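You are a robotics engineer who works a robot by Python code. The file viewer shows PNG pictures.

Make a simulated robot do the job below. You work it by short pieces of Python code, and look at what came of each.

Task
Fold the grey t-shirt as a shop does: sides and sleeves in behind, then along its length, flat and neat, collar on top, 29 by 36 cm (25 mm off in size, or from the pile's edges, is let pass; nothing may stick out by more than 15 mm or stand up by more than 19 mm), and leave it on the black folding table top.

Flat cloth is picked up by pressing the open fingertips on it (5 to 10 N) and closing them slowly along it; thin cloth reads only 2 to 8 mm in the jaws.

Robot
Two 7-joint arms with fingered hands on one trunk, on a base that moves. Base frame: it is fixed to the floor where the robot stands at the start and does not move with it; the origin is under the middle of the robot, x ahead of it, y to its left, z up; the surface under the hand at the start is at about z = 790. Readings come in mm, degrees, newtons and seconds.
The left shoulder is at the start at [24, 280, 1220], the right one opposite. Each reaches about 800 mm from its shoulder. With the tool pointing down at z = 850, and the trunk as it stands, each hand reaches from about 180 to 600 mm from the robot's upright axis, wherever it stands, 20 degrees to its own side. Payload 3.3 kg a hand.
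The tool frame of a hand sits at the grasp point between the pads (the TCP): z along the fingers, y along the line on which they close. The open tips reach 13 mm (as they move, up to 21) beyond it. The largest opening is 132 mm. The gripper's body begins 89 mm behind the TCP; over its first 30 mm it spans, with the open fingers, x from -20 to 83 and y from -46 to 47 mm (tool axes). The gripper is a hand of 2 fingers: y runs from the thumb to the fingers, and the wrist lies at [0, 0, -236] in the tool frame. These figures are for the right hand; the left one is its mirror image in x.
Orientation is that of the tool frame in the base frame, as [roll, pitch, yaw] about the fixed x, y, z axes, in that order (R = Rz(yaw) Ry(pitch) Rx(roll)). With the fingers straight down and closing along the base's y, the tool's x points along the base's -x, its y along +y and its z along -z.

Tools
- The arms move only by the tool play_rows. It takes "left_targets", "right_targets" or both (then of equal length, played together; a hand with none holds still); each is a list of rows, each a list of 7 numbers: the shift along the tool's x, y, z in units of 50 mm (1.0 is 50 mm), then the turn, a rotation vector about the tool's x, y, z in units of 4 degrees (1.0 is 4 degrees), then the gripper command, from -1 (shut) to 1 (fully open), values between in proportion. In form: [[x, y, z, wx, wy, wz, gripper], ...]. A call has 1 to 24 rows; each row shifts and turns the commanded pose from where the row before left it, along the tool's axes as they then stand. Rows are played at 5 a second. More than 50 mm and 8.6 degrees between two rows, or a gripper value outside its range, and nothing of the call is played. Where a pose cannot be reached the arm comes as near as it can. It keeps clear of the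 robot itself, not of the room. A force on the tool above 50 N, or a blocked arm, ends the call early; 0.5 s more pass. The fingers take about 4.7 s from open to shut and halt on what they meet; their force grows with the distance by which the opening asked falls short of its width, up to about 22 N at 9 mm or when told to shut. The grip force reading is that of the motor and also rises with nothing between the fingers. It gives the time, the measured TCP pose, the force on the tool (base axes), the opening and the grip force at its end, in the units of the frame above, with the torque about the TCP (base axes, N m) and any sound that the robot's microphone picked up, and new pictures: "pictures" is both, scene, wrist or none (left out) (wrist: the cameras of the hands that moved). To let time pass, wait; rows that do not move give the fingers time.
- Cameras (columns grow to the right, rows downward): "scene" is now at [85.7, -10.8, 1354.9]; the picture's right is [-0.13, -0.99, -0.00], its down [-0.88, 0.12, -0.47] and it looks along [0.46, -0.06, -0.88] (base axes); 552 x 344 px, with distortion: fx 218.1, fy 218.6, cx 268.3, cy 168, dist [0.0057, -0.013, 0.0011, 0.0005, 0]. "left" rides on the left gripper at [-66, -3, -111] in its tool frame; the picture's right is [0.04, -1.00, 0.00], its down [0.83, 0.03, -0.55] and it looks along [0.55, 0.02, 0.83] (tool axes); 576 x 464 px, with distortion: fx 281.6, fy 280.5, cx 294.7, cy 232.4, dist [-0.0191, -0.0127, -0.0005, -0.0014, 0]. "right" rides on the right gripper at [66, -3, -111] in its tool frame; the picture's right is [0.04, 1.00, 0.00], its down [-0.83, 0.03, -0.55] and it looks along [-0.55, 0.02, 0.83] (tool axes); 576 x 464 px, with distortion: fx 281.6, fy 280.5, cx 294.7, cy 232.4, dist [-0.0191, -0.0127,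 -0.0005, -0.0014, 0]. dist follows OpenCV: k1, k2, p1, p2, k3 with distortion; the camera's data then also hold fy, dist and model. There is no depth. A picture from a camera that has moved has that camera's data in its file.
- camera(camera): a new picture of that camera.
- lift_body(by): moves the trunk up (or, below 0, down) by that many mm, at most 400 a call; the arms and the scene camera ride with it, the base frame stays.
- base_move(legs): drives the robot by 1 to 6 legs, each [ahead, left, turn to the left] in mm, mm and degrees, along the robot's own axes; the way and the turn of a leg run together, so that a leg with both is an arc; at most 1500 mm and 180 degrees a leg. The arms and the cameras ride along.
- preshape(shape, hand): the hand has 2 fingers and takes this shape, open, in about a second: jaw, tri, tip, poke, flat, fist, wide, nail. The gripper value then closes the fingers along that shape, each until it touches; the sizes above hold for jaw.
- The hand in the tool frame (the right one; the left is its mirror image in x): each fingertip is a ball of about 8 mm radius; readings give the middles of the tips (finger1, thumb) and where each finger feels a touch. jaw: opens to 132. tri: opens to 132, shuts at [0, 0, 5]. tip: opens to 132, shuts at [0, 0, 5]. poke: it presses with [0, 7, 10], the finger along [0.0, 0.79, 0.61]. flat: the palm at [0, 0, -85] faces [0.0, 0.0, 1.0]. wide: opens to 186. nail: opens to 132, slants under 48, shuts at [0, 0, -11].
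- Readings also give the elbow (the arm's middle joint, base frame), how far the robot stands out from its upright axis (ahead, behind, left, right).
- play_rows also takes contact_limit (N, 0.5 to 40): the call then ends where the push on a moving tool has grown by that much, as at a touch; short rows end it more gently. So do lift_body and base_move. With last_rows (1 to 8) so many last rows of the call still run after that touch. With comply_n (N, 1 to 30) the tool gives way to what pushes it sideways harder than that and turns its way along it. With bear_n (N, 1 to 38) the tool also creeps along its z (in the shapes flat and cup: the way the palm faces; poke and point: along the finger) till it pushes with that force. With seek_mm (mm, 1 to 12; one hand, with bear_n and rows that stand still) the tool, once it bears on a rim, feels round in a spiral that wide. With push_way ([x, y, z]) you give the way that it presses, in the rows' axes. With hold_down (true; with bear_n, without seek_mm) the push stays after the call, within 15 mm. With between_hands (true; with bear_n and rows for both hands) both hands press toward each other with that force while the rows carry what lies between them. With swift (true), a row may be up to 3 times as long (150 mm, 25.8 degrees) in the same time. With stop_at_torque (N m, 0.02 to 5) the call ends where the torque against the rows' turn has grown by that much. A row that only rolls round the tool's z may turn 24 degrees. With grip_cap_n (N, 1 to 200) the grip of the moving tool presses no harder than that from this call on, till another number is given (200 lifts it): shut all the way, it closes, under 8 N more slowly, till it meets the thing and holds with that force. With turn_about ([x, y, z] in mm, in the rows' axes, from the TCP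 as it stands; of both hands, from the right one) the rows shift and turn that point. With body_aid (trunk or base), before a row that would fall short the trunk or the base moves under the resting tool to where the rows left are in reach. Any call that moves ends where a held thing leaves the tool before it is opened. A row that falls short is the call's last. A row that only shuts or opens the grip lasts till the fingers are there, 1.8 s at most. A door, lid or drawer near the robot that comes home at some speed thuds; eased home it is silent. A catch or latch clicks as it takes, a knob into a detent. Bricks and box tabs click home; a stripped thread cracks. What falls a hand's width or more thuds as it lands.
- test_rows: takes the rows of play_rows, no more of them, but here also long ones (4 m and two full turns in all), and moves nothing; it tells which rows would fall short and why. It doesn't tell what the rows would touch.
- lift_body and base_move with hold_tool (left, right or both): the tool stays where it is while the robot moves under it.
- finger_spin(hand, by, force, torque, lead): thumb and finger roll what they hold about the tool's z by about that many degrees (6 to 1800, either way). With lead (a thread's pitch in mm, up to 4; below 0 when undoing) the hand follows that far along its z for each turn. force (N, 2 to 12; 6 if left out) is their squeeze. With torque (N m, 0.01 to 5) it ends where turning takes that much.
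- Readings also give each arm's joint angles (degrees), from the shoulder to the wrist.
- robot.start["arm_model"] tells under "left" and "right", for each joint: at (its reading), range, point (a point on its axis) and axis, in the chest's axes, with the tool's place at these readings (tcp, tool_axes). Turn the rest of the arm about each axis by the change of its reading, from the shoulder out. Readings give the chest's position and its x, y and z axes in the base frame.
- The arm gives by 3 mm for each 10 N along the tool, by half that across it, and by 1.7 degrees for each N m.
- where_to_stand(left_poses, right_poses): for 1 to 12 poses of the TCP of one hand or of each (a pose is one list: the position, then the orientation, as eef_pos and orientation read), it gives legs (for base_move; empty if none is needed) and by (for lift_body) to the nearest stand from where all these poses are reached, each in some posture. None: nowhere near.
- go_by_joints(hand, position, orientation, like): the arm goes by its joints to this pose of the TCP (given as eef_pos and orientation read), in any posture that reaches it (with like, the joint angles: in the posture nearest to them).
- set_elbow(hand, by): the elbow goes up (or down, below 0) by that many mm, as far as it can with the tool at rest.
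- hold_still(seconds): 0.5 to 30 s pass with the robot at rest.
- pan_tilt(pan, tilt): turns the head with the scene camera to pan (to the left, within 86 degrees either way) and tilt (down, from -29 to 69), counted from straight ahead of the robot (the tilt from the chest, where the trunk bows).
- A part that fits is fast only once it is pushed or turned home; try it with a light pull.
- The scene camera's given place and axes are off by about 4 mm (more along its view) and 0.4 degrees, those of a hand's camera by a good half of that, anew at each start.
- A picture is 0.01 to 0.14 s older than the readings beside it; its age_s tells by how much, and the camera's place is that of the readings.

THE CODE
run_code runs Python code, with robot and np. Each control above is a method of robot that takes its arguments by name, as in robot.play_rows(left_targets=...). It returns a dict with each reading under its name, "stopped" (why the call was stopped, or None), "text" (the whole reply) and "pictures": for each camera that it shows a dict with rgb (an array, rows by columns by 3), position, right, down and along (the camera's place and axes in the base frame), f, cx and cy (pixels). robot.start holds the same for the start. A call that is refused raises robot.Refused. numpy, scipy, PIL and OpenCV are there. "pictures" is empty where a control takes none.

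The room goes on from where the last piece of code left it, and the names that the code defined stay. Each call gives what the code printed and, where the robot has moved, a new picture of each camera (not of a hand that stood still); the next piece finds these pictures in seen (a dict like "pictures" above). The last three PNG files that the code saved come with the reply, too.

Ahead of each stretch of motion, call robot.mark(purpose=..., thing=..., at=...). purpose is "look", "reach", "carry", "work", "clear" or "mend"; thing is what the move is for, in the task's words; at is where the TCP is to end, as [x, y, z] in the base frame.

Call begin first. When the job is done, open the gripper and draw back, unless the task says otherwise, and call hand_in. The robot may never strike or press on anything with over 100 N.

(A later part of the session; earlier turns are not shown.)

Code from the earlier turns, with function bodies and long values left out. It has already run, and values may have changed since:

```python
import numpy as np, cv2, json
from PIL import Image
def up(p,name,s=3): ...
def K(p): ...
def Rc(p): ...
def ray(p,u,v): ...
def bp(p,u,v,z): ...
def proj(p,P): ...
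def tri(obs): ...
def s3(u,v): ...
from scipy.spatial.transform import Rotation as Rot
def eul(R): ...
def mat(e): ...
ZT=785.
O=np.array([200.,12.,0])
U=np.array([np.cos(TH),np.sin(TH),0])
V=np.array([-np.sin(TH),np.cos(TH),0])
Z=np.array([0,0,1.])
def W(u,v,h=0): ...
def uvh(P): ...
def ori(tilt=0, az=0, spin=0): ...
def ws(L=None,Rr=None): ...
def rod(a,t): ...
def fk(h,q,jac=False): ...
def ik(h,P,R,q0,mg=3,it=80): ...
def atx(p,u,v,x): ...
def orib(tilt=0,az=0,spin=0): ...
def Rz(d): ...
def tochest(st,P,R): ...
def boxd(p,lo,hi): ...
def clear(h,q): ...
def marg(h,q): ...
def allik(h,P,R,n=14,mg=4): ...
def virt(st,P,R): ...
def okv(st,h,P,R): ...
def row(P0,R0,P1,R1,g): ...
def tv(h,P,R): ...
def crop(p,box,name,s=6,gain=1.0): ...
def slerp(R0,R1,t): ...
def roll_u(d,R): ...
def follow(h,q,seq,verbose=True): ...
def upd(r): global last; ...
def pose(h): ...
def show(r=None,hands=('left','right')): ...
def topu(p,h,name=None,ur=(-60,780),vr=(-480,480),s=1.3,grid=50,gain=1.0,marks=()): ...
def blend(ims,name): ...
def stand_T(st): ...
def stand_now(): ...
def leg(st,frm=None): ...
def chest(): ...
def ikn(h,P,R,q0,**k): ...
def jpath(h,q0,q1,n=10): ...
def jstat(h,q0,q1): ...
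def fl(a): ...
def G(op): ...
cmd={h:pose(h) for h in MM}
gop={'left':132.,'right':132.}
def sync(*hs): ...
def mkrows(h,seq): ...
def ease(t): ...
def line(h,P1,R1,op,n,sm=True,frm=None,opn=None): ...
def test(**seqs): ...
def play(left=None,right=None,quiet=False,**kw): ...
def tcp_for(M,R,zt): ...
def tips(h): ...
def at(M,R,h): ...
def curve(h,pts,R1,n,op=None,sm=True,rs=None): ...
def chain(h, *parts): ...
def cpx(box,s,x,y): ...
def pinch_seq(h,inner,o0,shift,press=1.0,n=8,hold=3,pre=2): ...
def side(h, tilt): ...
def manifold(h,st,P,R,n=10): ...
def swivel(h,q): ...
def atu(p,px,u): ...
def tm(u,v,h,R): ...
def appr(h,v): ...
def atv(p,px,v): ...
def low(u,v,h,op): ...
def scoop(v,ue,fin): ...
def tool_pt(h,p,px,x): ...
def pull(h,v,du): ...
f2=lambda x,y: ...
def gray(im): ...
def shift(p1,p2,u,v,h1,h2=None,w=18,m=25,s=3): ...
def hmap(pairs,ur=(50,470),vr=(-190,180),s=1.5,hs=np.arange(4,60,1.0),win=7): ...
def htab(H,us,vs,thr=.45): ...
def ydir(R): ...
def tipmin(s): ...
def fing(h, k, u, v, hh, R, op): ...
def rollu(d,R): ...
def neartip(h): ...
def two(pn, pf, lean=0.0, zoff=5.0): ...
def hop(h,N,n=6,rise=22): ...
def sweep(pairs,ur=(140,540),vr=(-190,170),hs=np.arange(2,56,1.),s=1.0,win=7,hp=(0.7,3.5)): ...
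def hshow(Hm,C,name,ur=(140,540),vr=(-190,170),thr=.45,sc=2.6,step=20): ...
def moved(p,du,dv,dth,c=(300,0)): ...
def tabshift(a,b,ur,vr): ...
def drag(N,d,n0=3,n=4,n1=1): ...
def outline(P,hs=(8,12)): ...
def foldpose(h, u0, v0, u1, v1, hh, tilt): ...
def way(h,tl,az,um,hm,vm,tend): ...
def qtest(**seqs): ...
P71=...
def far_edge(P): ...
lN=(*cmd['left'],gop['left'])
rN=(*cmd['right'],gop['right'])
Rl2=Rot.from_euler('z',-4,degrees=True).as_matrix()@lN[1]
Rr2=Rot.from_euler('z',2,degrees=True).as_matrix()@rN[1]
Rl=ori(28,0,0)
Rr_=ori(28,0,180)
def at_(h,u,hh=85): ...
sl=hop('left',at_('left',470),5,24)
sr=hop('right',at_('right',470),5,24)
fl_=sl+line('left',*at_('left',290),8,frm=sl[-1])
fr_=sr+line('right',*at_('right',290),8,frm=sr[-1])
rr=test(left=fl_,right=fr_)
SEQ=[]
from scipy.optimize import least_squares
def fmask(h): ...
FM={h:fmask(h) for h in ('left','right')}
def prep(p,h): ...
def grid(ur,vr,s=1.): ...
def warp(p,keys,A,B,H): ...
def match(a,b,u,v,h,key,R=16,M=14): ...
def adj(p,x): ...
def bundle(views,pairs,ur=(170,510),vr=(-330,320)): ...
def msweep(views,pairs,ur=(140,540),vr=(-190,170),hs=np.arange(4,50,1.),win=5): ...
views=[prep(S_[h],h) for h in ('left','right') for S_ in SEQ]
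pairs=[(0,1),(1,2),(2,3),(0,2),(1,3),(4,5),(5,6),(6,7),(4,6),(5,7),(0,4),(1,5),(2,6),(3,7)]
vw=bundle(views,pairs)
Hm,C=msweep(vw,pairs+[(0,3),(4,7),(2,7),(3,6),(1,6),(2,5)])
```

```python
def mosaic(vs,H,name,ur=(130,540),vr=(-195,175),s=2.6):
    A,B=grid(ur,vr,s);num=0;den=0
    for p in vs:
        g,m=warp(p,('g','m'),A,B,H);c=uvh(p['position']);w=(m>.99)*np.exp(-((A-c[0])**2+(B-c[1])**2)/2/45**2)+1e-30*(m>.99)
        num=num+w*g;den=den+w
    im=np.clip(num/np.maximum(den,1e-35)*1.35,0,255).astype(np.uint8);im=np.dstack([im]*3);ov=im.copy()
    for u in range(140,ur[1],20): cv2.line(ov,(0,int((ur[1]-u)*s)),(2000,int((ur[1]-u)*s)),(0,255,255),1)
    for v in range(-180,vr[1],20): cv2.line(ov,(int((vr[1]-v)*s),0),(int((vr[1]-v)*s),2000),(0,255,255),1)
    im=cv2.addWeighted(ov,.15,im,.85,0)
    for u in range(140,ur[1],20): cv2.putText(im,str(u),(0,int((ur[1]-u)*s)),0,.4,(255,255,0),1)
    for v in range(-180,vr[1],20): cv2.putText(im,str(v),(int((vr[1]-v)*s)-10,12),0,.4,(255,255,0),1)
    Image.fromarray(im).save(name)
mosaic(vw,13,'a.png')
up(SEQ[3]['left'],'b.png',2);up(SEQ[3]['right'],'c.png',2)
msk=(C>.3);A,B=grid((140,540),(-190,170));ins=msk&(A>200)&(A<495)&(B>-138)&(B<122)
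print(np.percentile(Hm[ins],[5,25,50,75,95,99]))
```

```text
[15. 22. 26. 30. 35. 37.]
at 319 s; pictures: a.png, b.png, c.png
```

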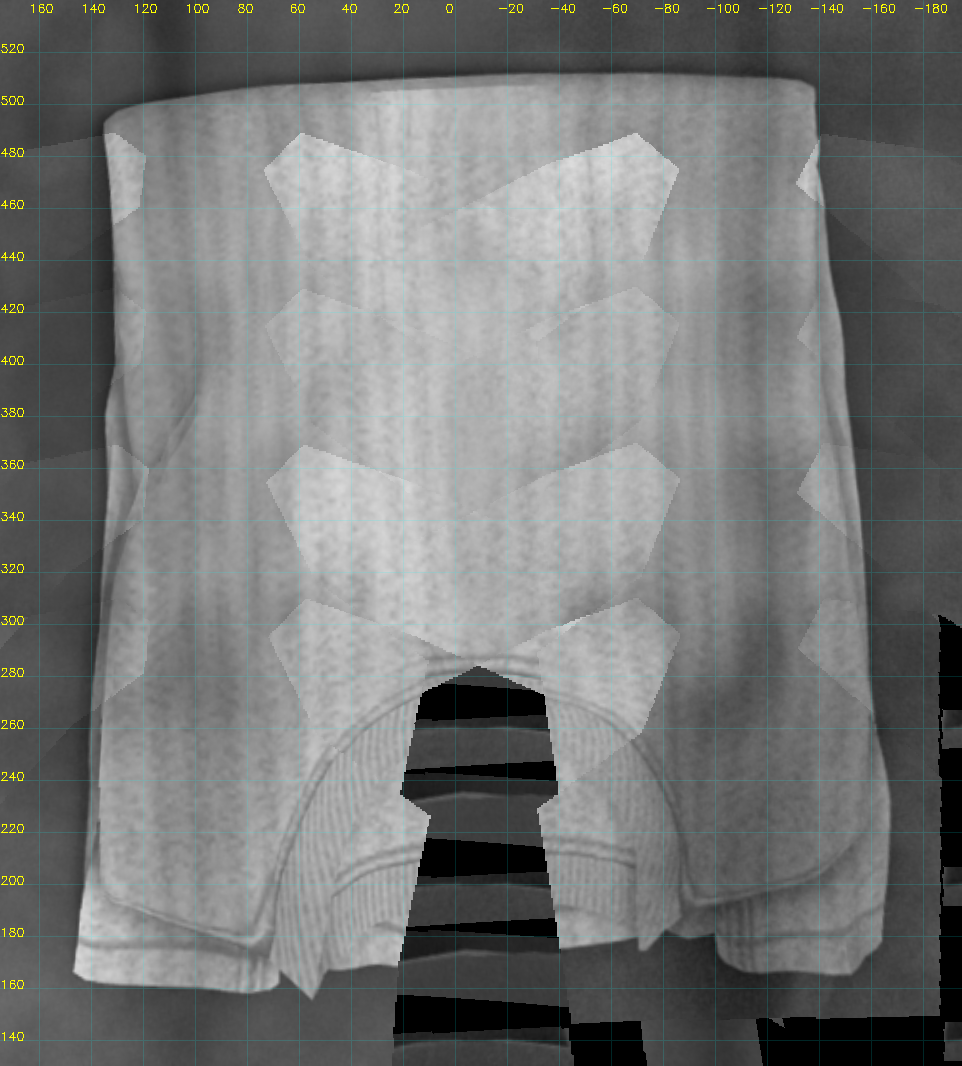

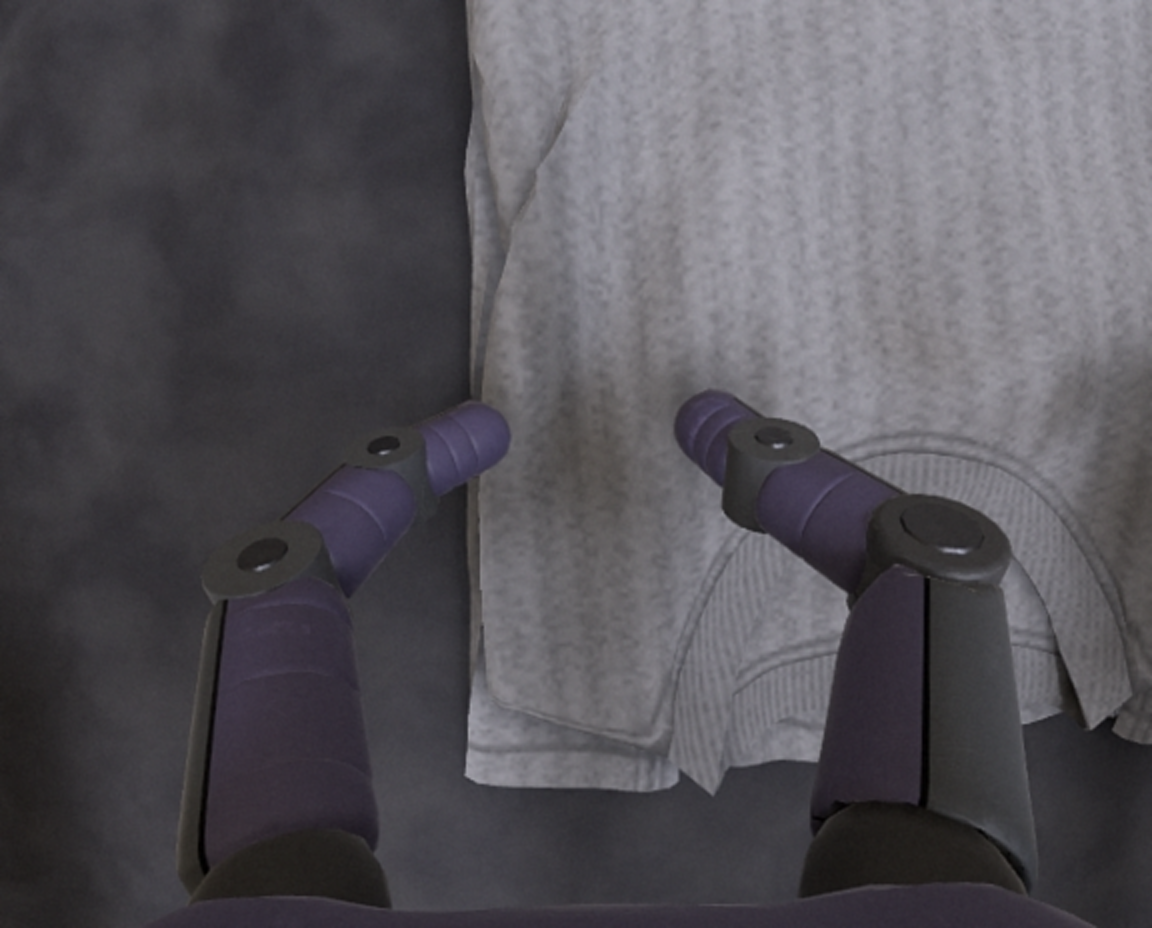

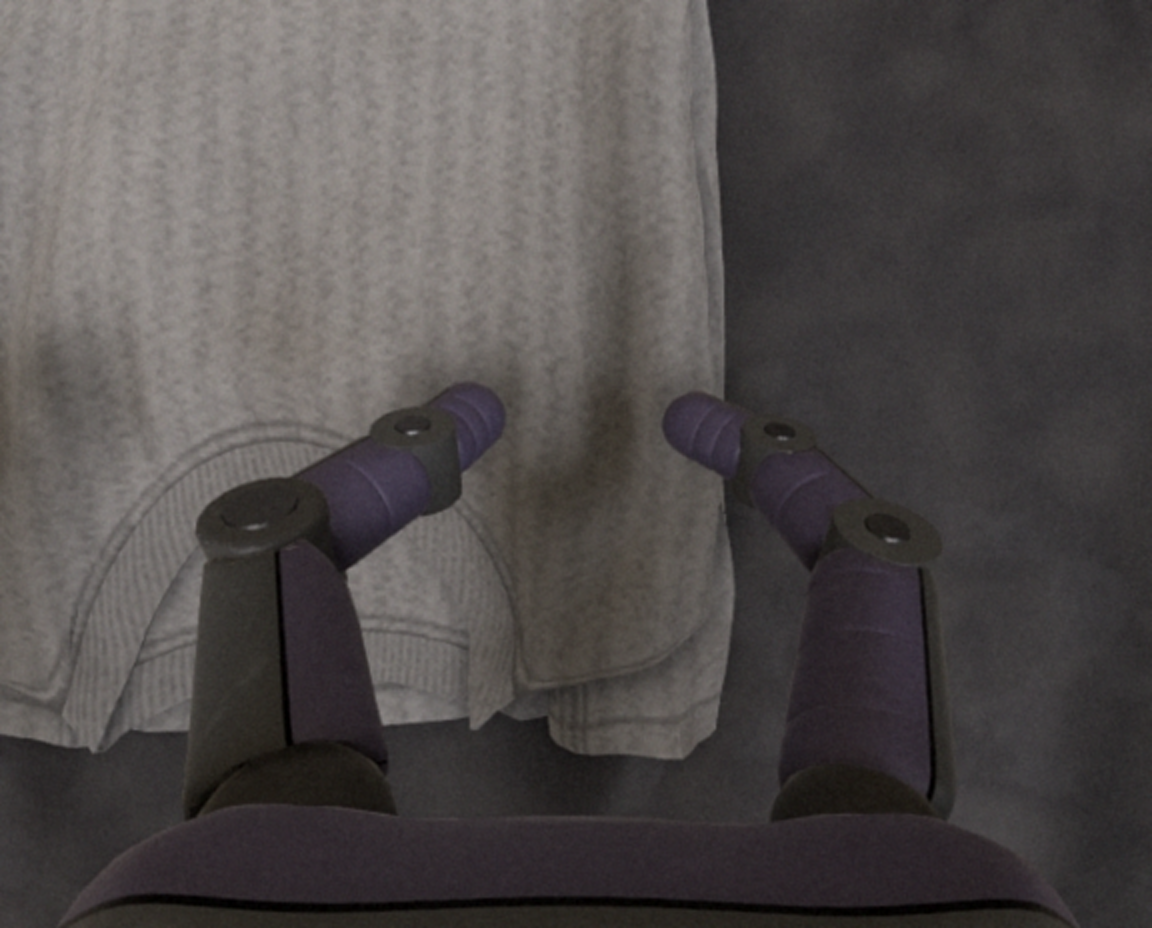

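```python
sync()
l1=foldpose('left',175,134,174,104,48,8);r1=foldpose('right',192,-154,188,-124,48,8)
l2=foldpose('left',175,134,174,104,21.5,8);r2=foldpose('right',192,-154,188,-124,21.5,8)
sl=chain('left',(*l1,7,True),(*l2,3,True));sr=chain('right',(*r1,7,True),(*r2,3,True))
dl=-V*7.5-U*3;dr=V*7-U*4
rr=test(left=sl+drag(l2,dl-Z*4),right=sr+drag(r2,dr-Z*4));print(tipmin(sl))
if 'every row' in rr['text']:
    r=play(left=sl,right=sr);print(tips('left'),tips('right'))
    robot.mark(purpose='work',thing='grey t-shirt: square the hem end',at=fl(l2[0]+dl))
    r=play(left=drag(l2,dl),right=drag(r2,dr),bear_n=5,pictures='both');print(tips('left'),tips('right'));P73=r['pictures']
    up(P73['left'],'a.png',2);up(P73['right'],'b.png',2);topu(P73['scene'],15,'c.png',ur=(100,580),vr=(-240,240),s=2.2,gain=1.3)
```

```text
every row is in reach
left fingertips at the last pose, as now bent (base frame): [[395.0, 115.0, 803.0], [383.0, 62.0, 803.0]]
right fingertips at the last pose, as now bent (base frame): [[356.0, -180.0, 802.0], [359.0, -125.0, 802.0]]
[75, 71, 65, 60, 55, 51, 48, 40, 29, 22]
t 321.0 stopped None base [57.9, 28.4, -10.5] chest [77.3, 26.9, 1078.8]
  left [173.  118.5  26.5] ori [179.8, 7.7, 167.3] F [0.4, -0.5, 0.7] open 13.7 gf 0.0 tips [[0.1, 13.9, 5.2], [0.2, -15.1, 5.4]] q [119.5, 10.9, -108.5, 127.9, -67.7, 4.5, -66.9]
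  right [ 189.4 -139.7   26.4] ori [179.8, -7.9, -3.1] F [-0.1, -0.3, -0.1] open 13.0 gf 0.0 tips [[-0.2, 14.7, 5.5], [0.0, -15.2, 4.9]] q [119.2, 13.6, -109.7, 125.8, -67.1, 4.4, -77.1]
[array([174.1, 132.3,  21.4]), array([173.1, 103.4,  21.1])] [array([ 192. , -154.2,   21. ]), array([ 188. , -124.6,   21.5])]
t 323.0 stopped None base [57.9, 28.4, -10.5] chest [76.9, 27.0, 1078.8]
  left [170.6 111.3  23.2] ori [179.9, 7.8, 167.4] F [1.0, 1.3, 5.1] open 12.7 gf 0.0 tips [[0.2, 14.7, 6.1], [0.5, -15.7, 4.5]] q [118.8, 9.3, -108.3, 127.3, -67.7, 4.0, -65.8]
  right [ 186.3 -132.9   22.3] ori [179.7, -8.0, -3.2] F [0.5, -1.5, 4.7] open 13.9 gf 0.1 tips [[-0.5, 15.7, 4.7], [-0.7, -14.7, 4.0]] q [118.4, 12.0, -109.5, 125.4, -67.2, 3.6, -75.8]
[array([171.7, 126. ,  17.2]), array([170.3,  95.6,  18.6])] [array([ 188.5, -148.4,   17.7]), array([ 184.2, -118.3,   18.2])]
at 323 s; pictures: scene, right, left, a.png, b.png, c.png
```

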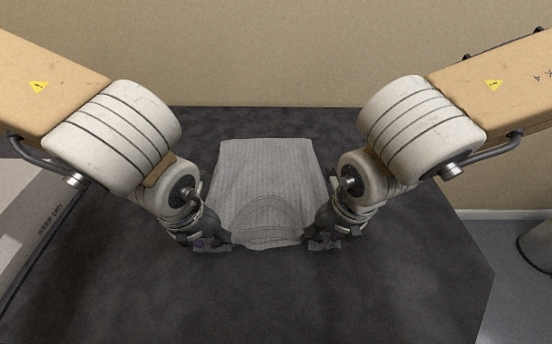

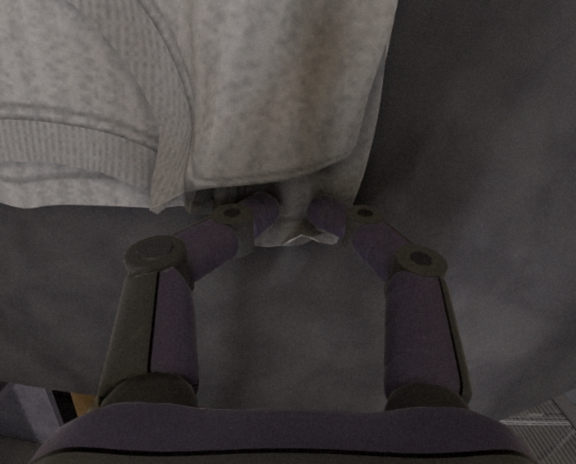

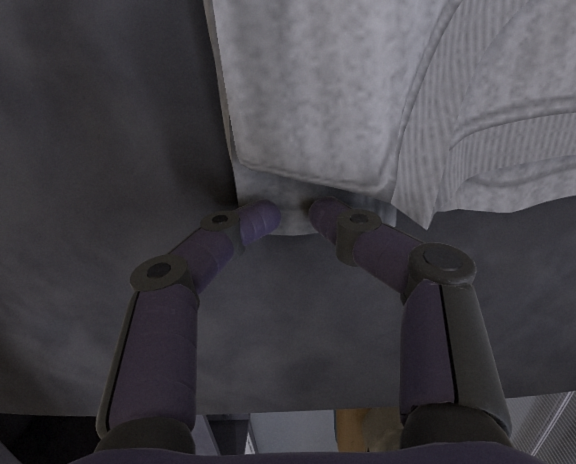

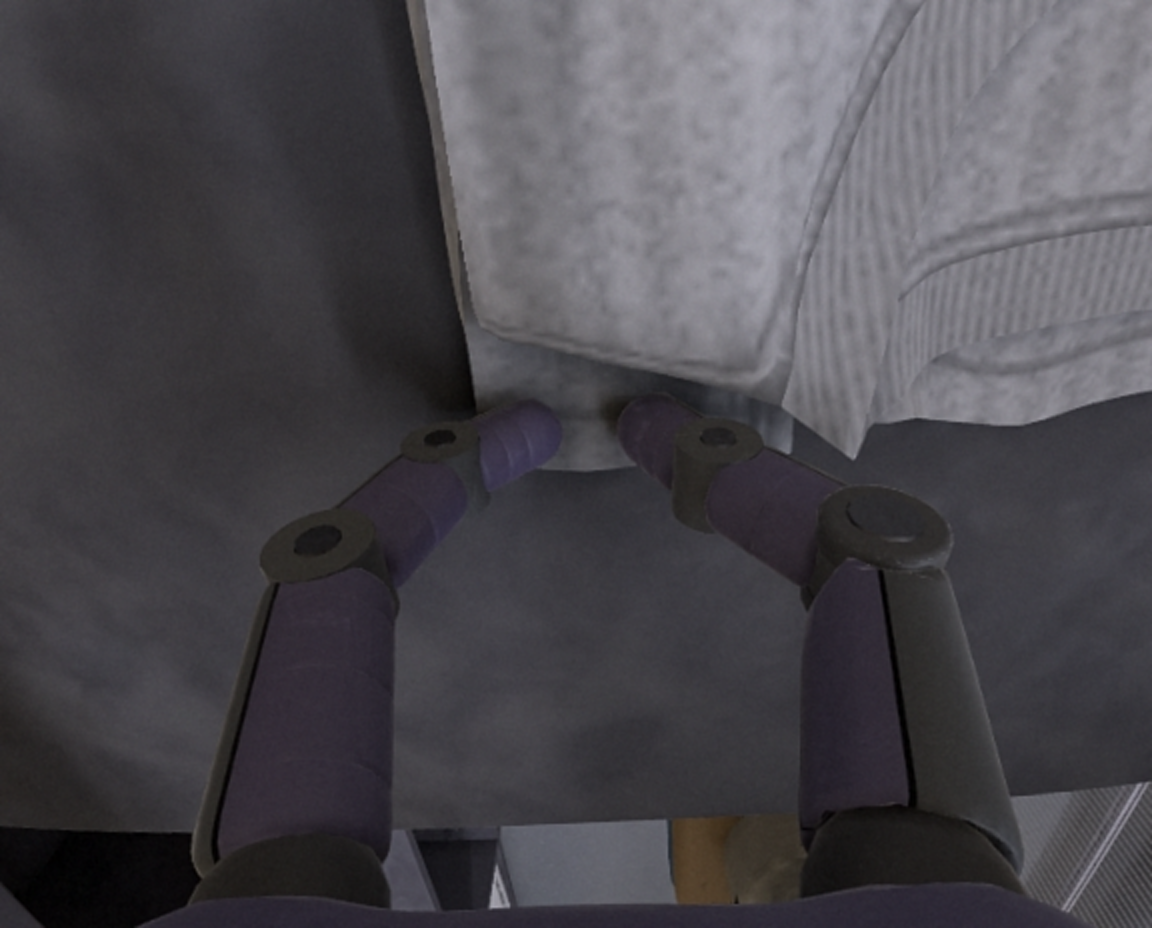

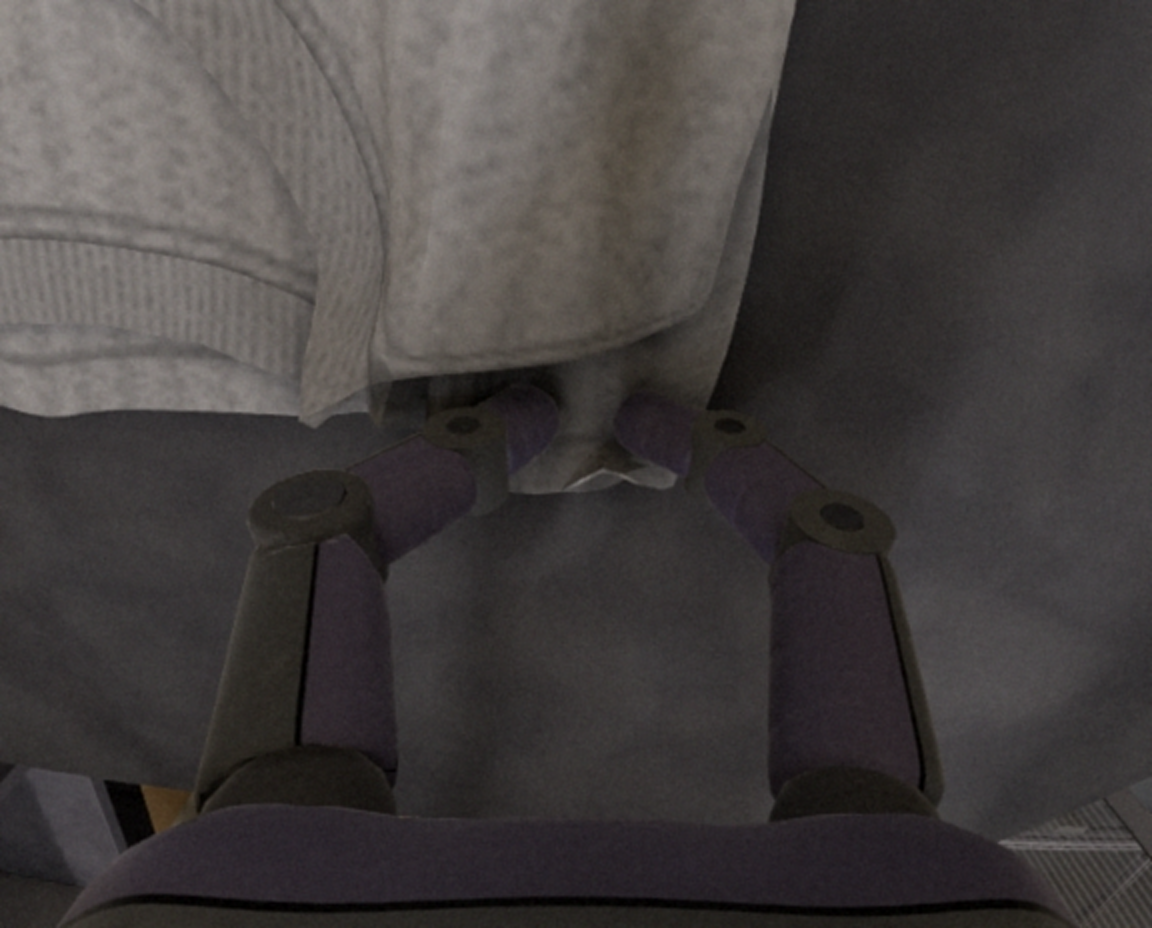

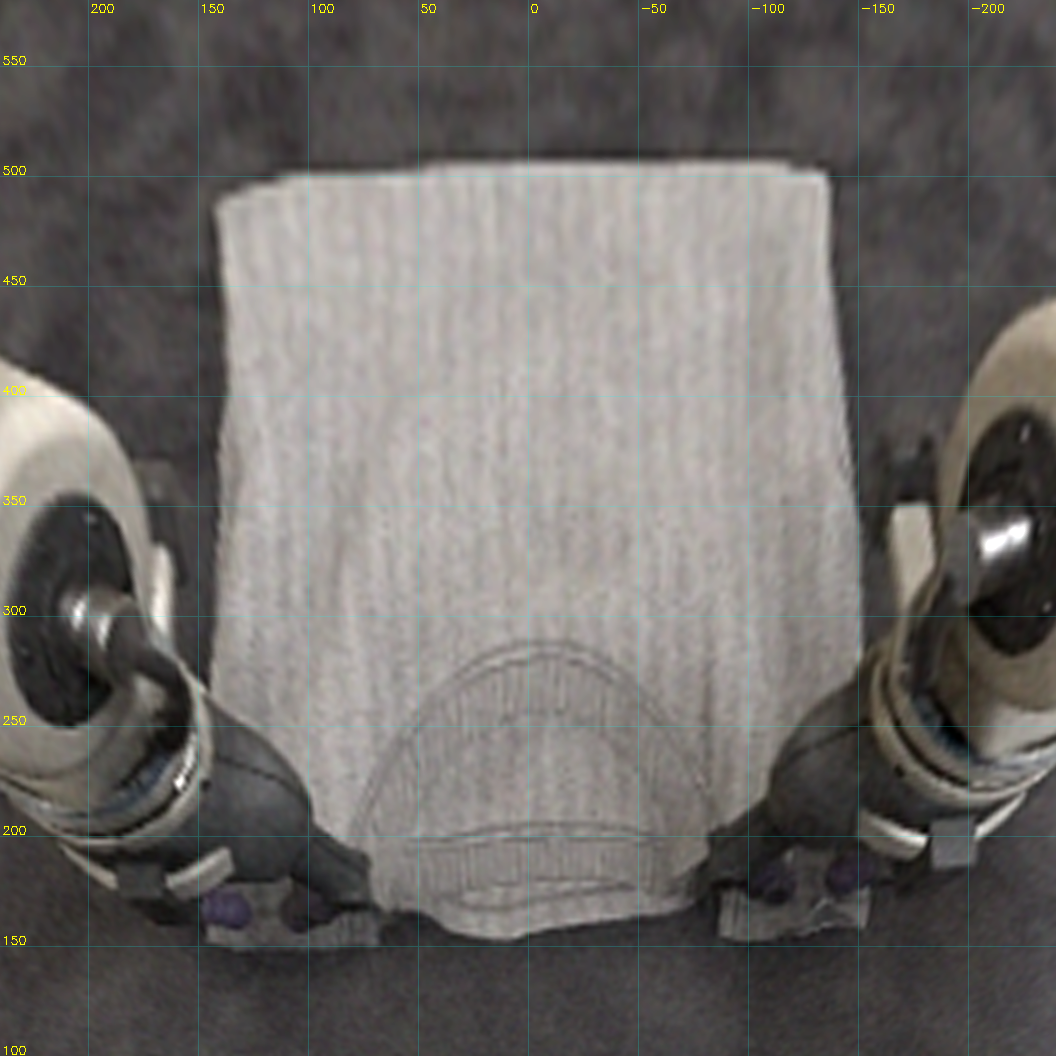

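```python
sync()
robot.mark(purpose='clear',thing='grey t-shirt',at=fl(W(200,110,100)))
def liftseq(h,tl):
    P,R=cmd[h];s=[(P+Z*8-U*1,R,gop[h]),(P+Z*24-U*3,R,gop[h])]
    return s+line(h,W(200,110 if h=='left' else -128,100),ori(tl,0,0 if h=='left' else 180),45,5,sm=False,frm=s[-1])
for tl in (20,14,8):
    sl,sr=liftseq('left',tl),liftseq('right',tl);rr=test(left=sl,right=sr)
    if 'every row' in rr['text']: break
print(tl)
r=play(left=sl,right=sr,pictures='both');P74=r['pictures']
up(P74['left'],'a.png',2);up(P74['right'],'b.png',2);mosaic([prep(P74[h],h) for h in ('left','right')],13,'c.png',ur=(130,340))
```

```text
every row is in reach
left fingertips at the last pose, as now bent (base frame): [[422.0, 97.0, 878.0], [416.0, 68.0, 880.0]]
right fingertips at the last pose, as now bent (base frame): [[371.0, -166.0, 878.0], [376.0, -137.0, 879.0]]
20
t 324.9 stopped None base [57.9, 28.4, -10.5] chest [77.0, 27.0, 1078.1]
  left [200.4 110.1  98.6] ori [-180.0, 20.0, 169.2] F [0.0, 0.1, 0.3] open 45.1 gf 0.0 tips [[0.1, 30.8, 5.2], [0.1, -30.9, 4.1]] q [132.4, 9.2, -103.7, 131.4, -70.2, 6.4, -58.9]
  right [ 199.5 -127.6   97.9] ori [-180.0, -19.8, -11.0] F [0.1, -0.4, -0.5] open 45.4 gf 0.1 tips [[-0.4, 31.0, 4.5], [0.1, -31.5, 4.5]] q [132.2, 9.7, -103.5, 132.1, -70.5, 6.6, -58.3]
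at 325 s; pictures: scene, right, left, a.png, b.png, c.png
```

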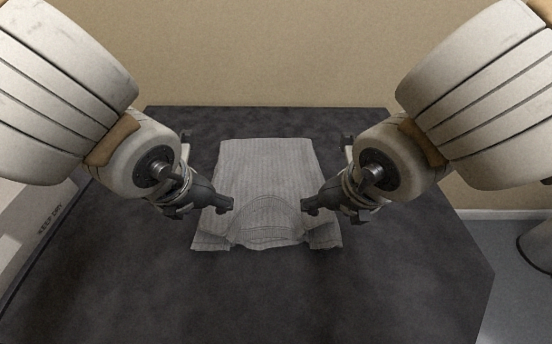

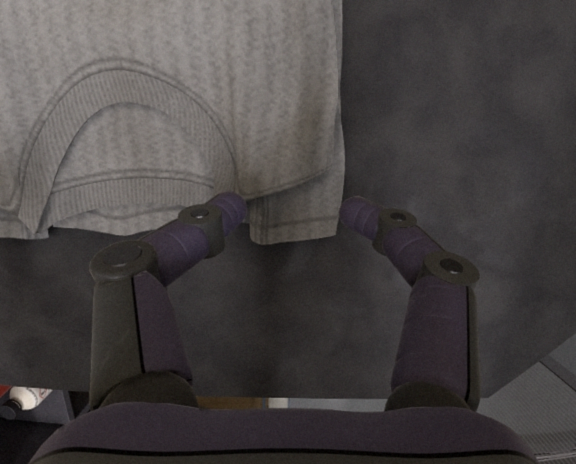

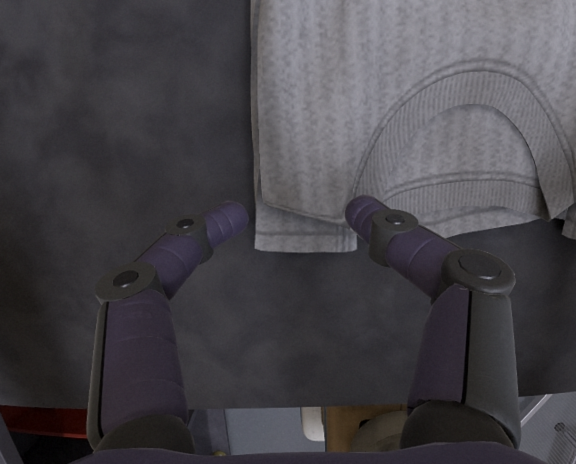

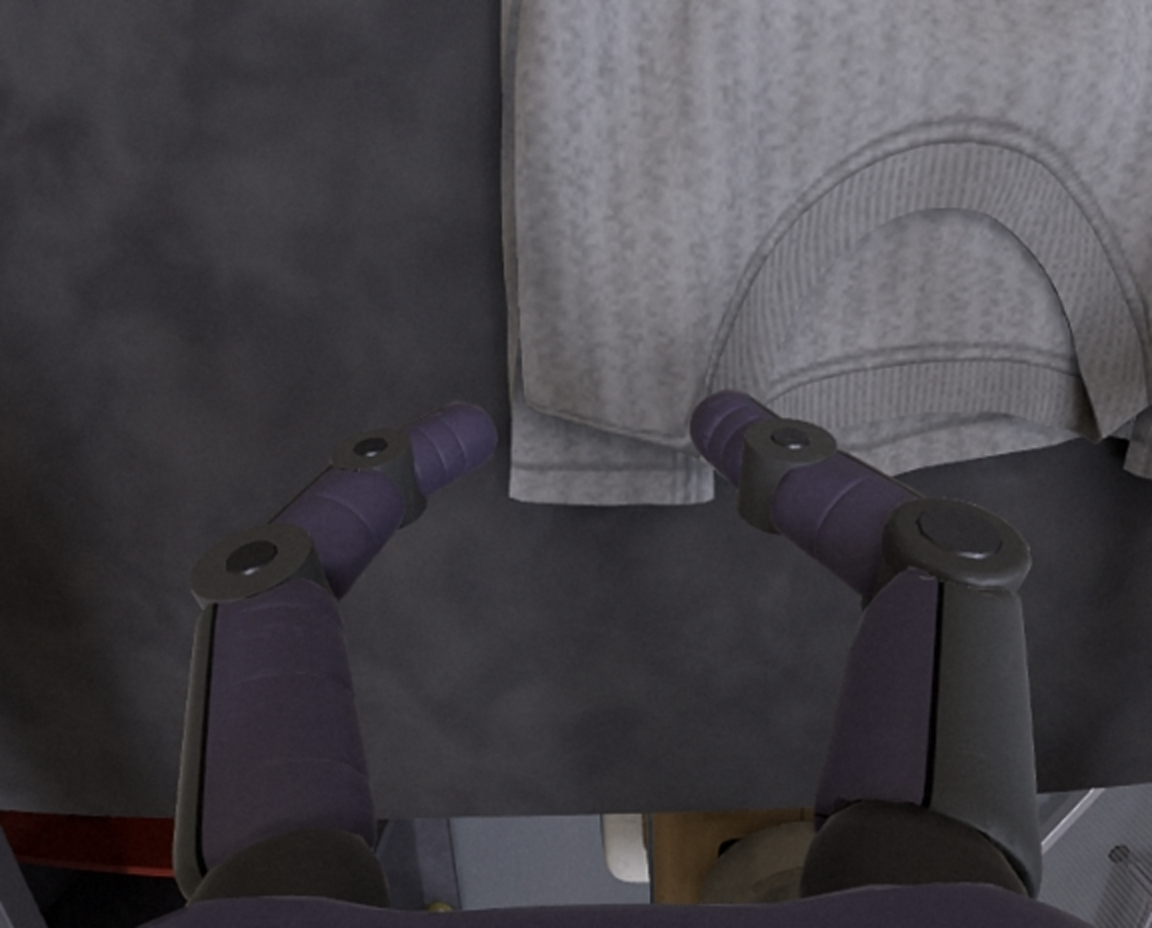

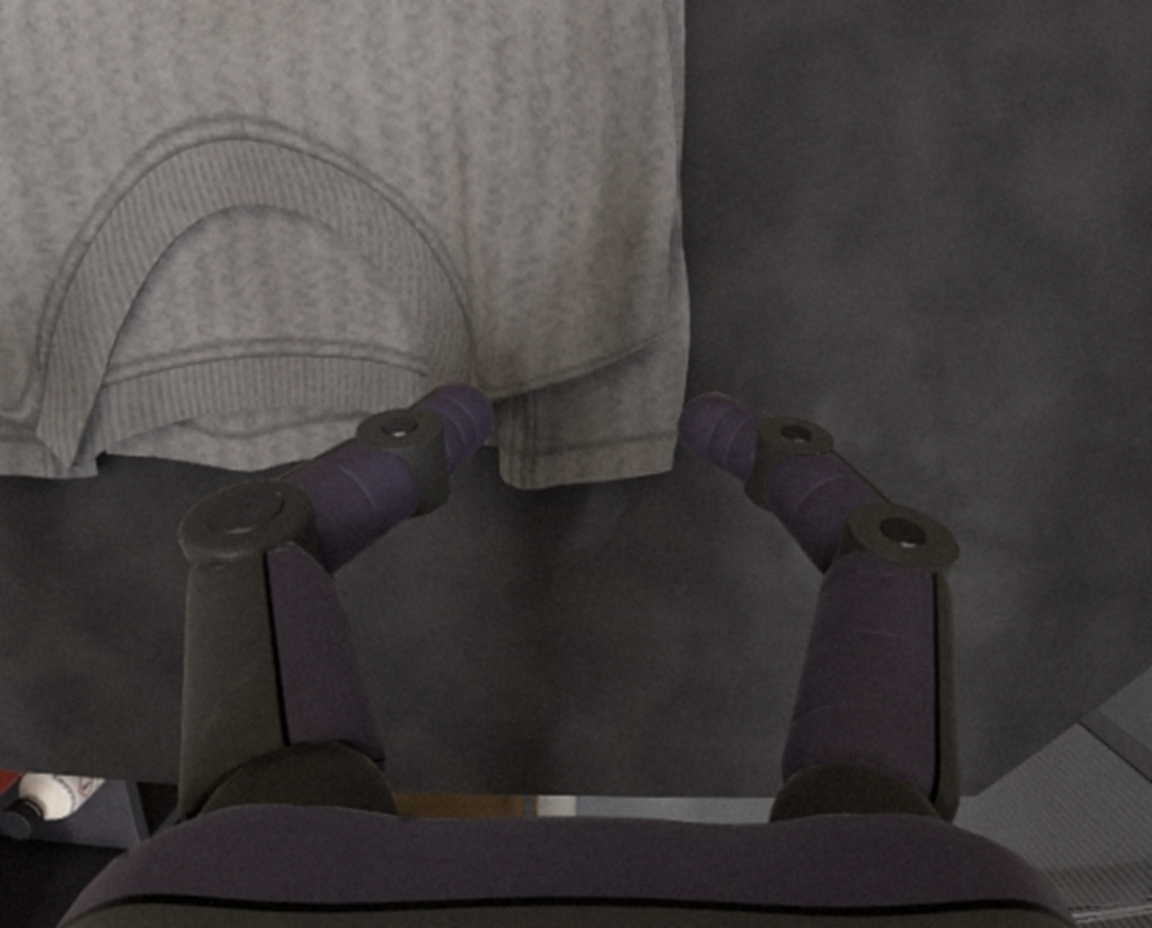

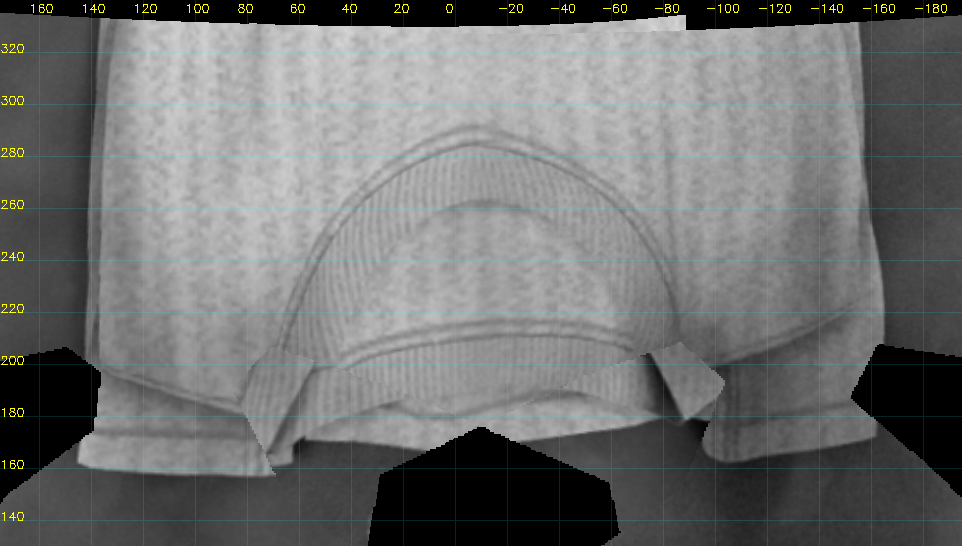

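```python
sync()
l1=foldpose('left',181,132,173,103,46,8);r1=foldpose('right',202,-153,191,-125,46,8)
l2=foldpose('left',181,132,173,103,21,8);r2=foldpose('right',202,-153,191,-125,21,8)
sl=chain('left',(*l1,6,True),(*l2,3,True));sr=chain('right',(*r1,6,True),(*r2,3,True))
dl=-V*12.5-U*4;dr=V*10-U*5
rr=test(left=sl+drag(l2,dl-Z*4,2,6),right=sr+drag(r2,dr-Z*4,2,6));print(tipmin(sl))
if 'every row' in rr['text']:
    robot.mark(purpose='work',thing='grey t-shirt: square the hem end',at=fl(l2[0]+dl))
    r=play(left=sl,right=sr);print(tips('left'),tips('right'))
    r=play(left=drag(l2,dl,2,6,2),right=drag(r2,dr,2,6,2),bear_n=5,pictures='both');print(tips('left'),tips('right'));P75=r['pictures']
    up(P75['left'],'a.png',2);up(P75['right'],'b.png',2);mosaic([prep(P75[h],h) for h in ('left','right')],13,'c.png',ur=(130,340))
```

```text
every row is in reach
left fingertips at the last pose, as now bent (base frame): [[403.0, 109.0, 802.0], [376.0, 55.0, 802.0]]
right fingertips at the last pose, as now bent (base frame): [[370.0, -181.0, 802.0], [358.0, -120.0, 802.0]]
[88, 80, 70, 60, 52, 46, 39, 28, 21]
t 327.1 stopped None base [57.9, 28.4, -10.5] chest [77.4, 26.8, 1078.1]
  left [176.3 117.6  26.1] ori [-179.6, 8.2, 153.5] F [-0.2, 0.3, 0.4] open 13.7 gf 0.0 tips [[-0.2, 14.5, 5.8], [0.0, -15.1, 4.2]] q [119.8, 13.5, -109.5, 128.7, -65.1, 3.2, -82.5]
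  right [ 196.2 -139.1   26. ] ori [180.0, -8.0, 10.6] F [0.1, -0.6, 0.0] open 12.0 gf 0.2 tips [[0.6, 13.5, 5.2], [0.0, -14.2, 5.1]] q [119.3, 15.8, -110.8, 124.9, -64.8, 4.2, -93.8]
[array([181.2, 131.2,  20.3]), array([172.8, 102.8,  22. ])] [array([ 202.4, -151.2,   20.9]), array([ 191.7, -125.6,   20.9])]
t 329.6 stopped None base [57.9, 28.4, -10.5] chest [77.1, 26.9, 1078.2]
  left [172.6 105.3  22.8] ori [-179.5, 8.2, 153.6] F [0.9, 0.7, 4.2] open 14.9 gf 0.0 tips [[0.0, 13.9, 3.7], [0.1, -15.4, 4.8]] q [119.0, 10.8, -109.0, 127.6, -65.1, 2.8, -80.7]
  right [ 191.8 -129.3   22.7] ori [-179.9, -8.2, 10.6] F [0.9, -2.0, 4.9] open 13.0 gf 0.1 tips [[0.6, 13.5, 5.2], [-0.1, -15.1, 5.2]] q [118.6, 13.8, -110.2, 124.7, -64.9, 3.4, -91.9]
  ! left_mean force [0.88, 0.87, 4.74]
  ! right_mean force [0.64, -1.98, 5.42]
[array([176.8, 118.6,  19. ]), array([169. ,  90.3,  18.2])] [array([ 198. , -141.3,   17.6]), array([ 186.9, -115. ,   17.6])]
at 330 s; pictures: scene, right, left, a.png, b.png, c.png
```

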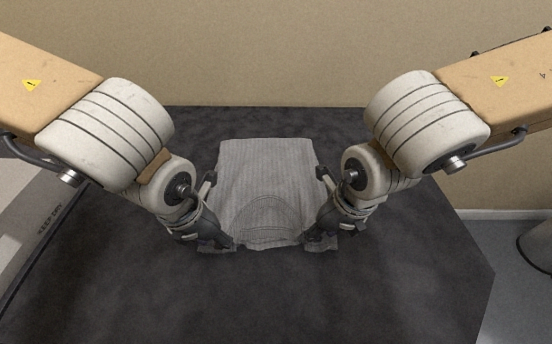

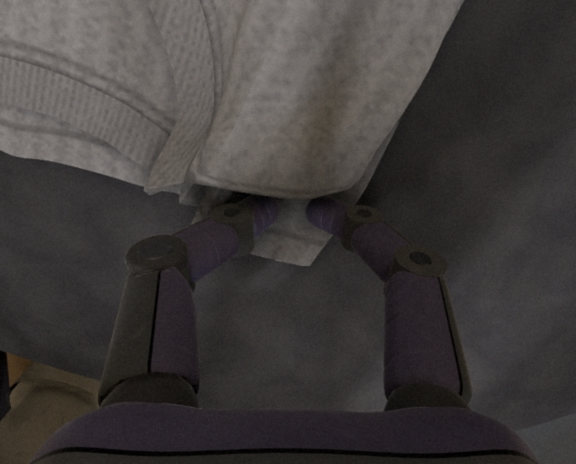

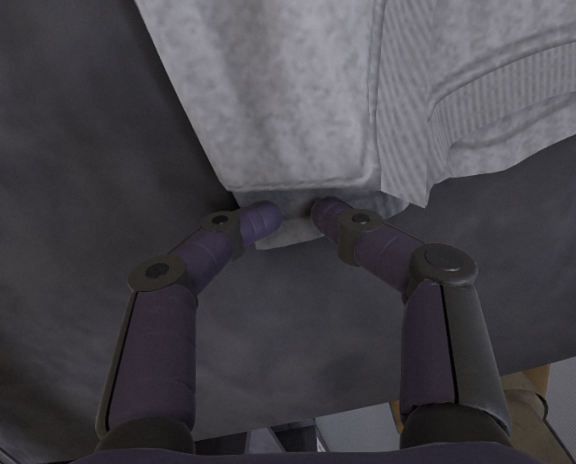

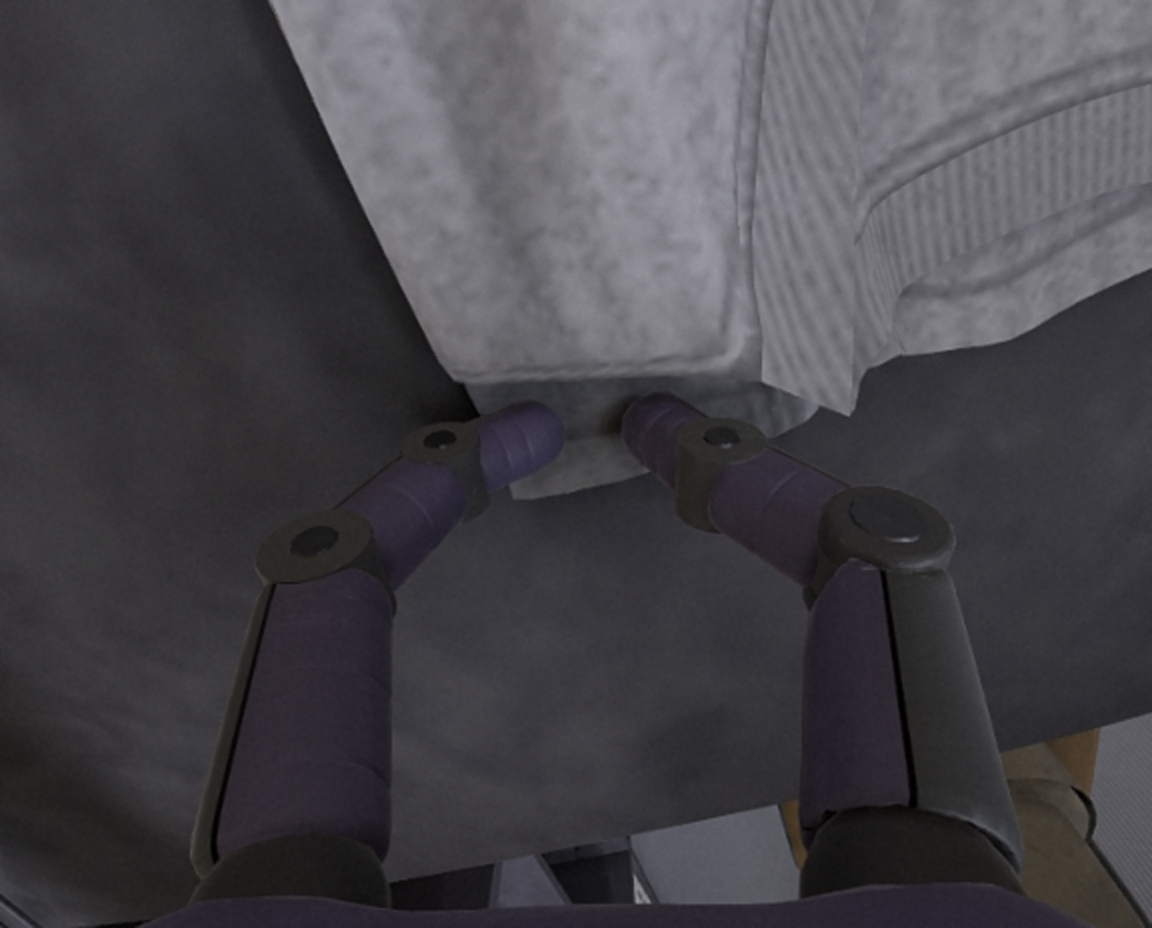

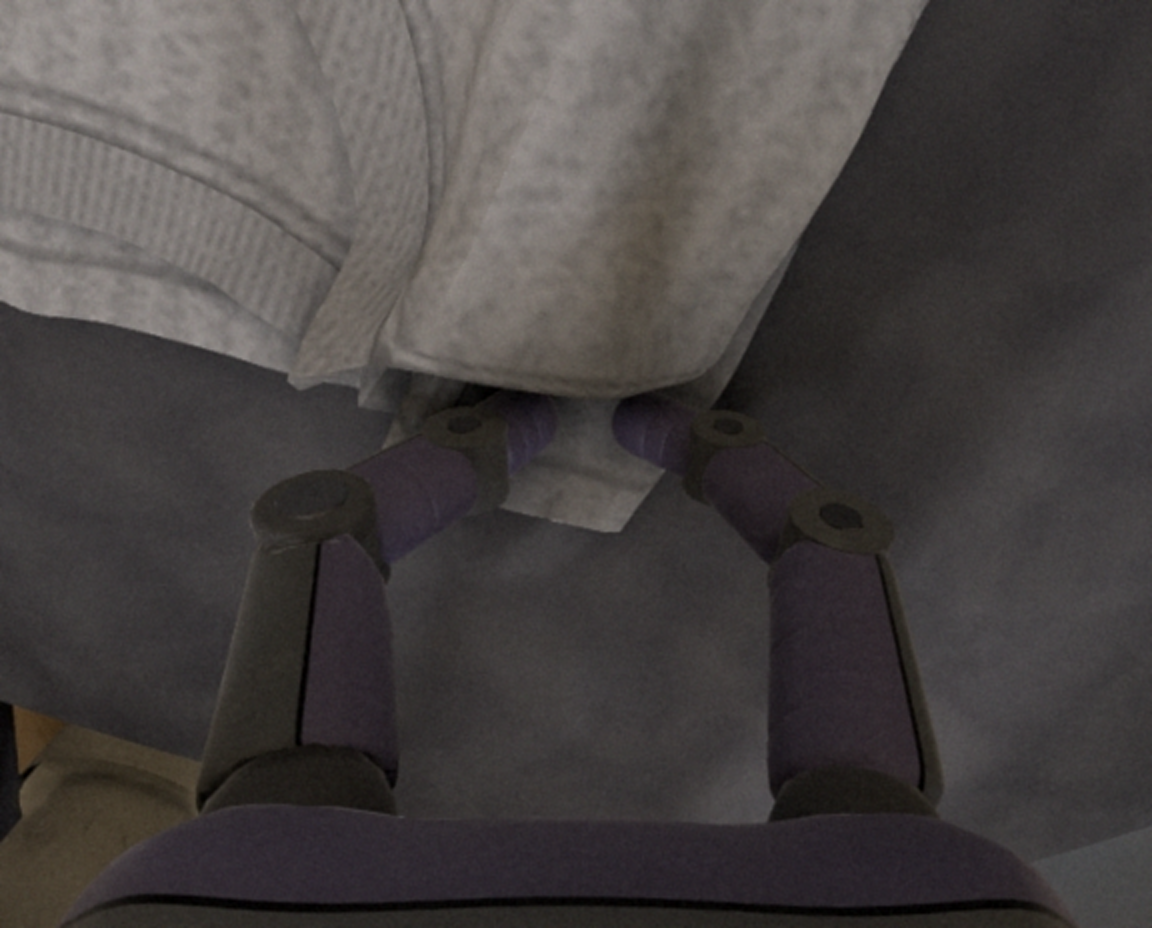

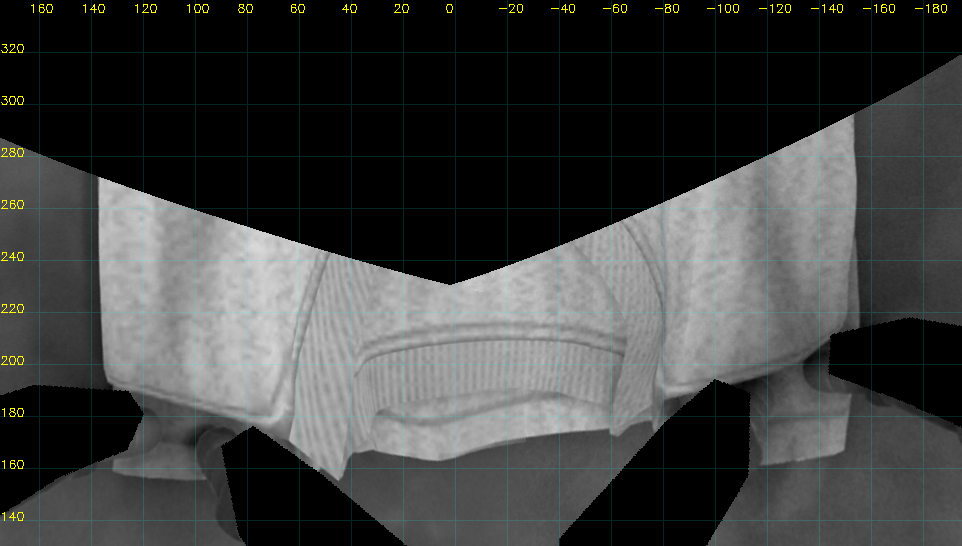

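```python
sync()
robot.mark(purpose='clear',thing='grey t-shirt',at=fl(W(215,100,105)))
def liftseq(h,tl):
    P,R=cmd[h];s=[(P+Z*7-U*1,R,gop[h]),(P+Z*26-U*5,R,gop[h])]
    return s+line(h,W(205,108 if h=='left' else -125,100),ori(tl,0,0 if h=='left' else 180),50,6,sm=False,frm=s[-1])
sl,sr=liftseq('left',22),liftseq('right',22);rr=test(left=sl,right=sr)
if 'every row' in rr['text']:
    r=play(left=sl,right=sr,pictures='both');P76=r['pictures']
    up(P76['left'],'a.png',2);up(P76['right'],'b.png',2);mosaic([prep(P76[h],h) for h in ('left','right')],13,'c.png',ur=(130,340))
```

```text
every row is in reach
left fingertips at the last pose, as now bent (base frame): [[426.0, 92.0, 880.0], [420.0, 64.0, 879.0]]
right fingertips at the last pose, as now bent (base frame): [[377.0, -163.0, 878.0], [383.0, -135.0, 878.0]]
t 331.8 stopped None base [57.9, 28.4, -10.5] chest [77.0, 27.1, 1078.4]
  left [204.7 107.   98.8] ori [179.6, 21.8, 168.9] F [0.2, 0.1, 0.3] open 48.7 gf 0.1 tips [[0.1, 33.7, 4.7], [0.3, -33.7, 4.9]] q [132.9, 7.5, -104.4, 131.4, -70.2, 4.8, -57.9]
  right [ 205.4 -123.9   98.3] ori [179.8, -21.9, -11.0] F [0.0, -0.5, -0.5] open 49.2 gf 0.0 tips [[0.1, 31.7, 5.5], [-0.6, -34.2, 5.2]] q [132.8, 7.8, -104.4, 131.9, -70.5, 4.6, -56.9]
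at 332 s; pictures: scene, right, left, a.png, b.png, c.png
```

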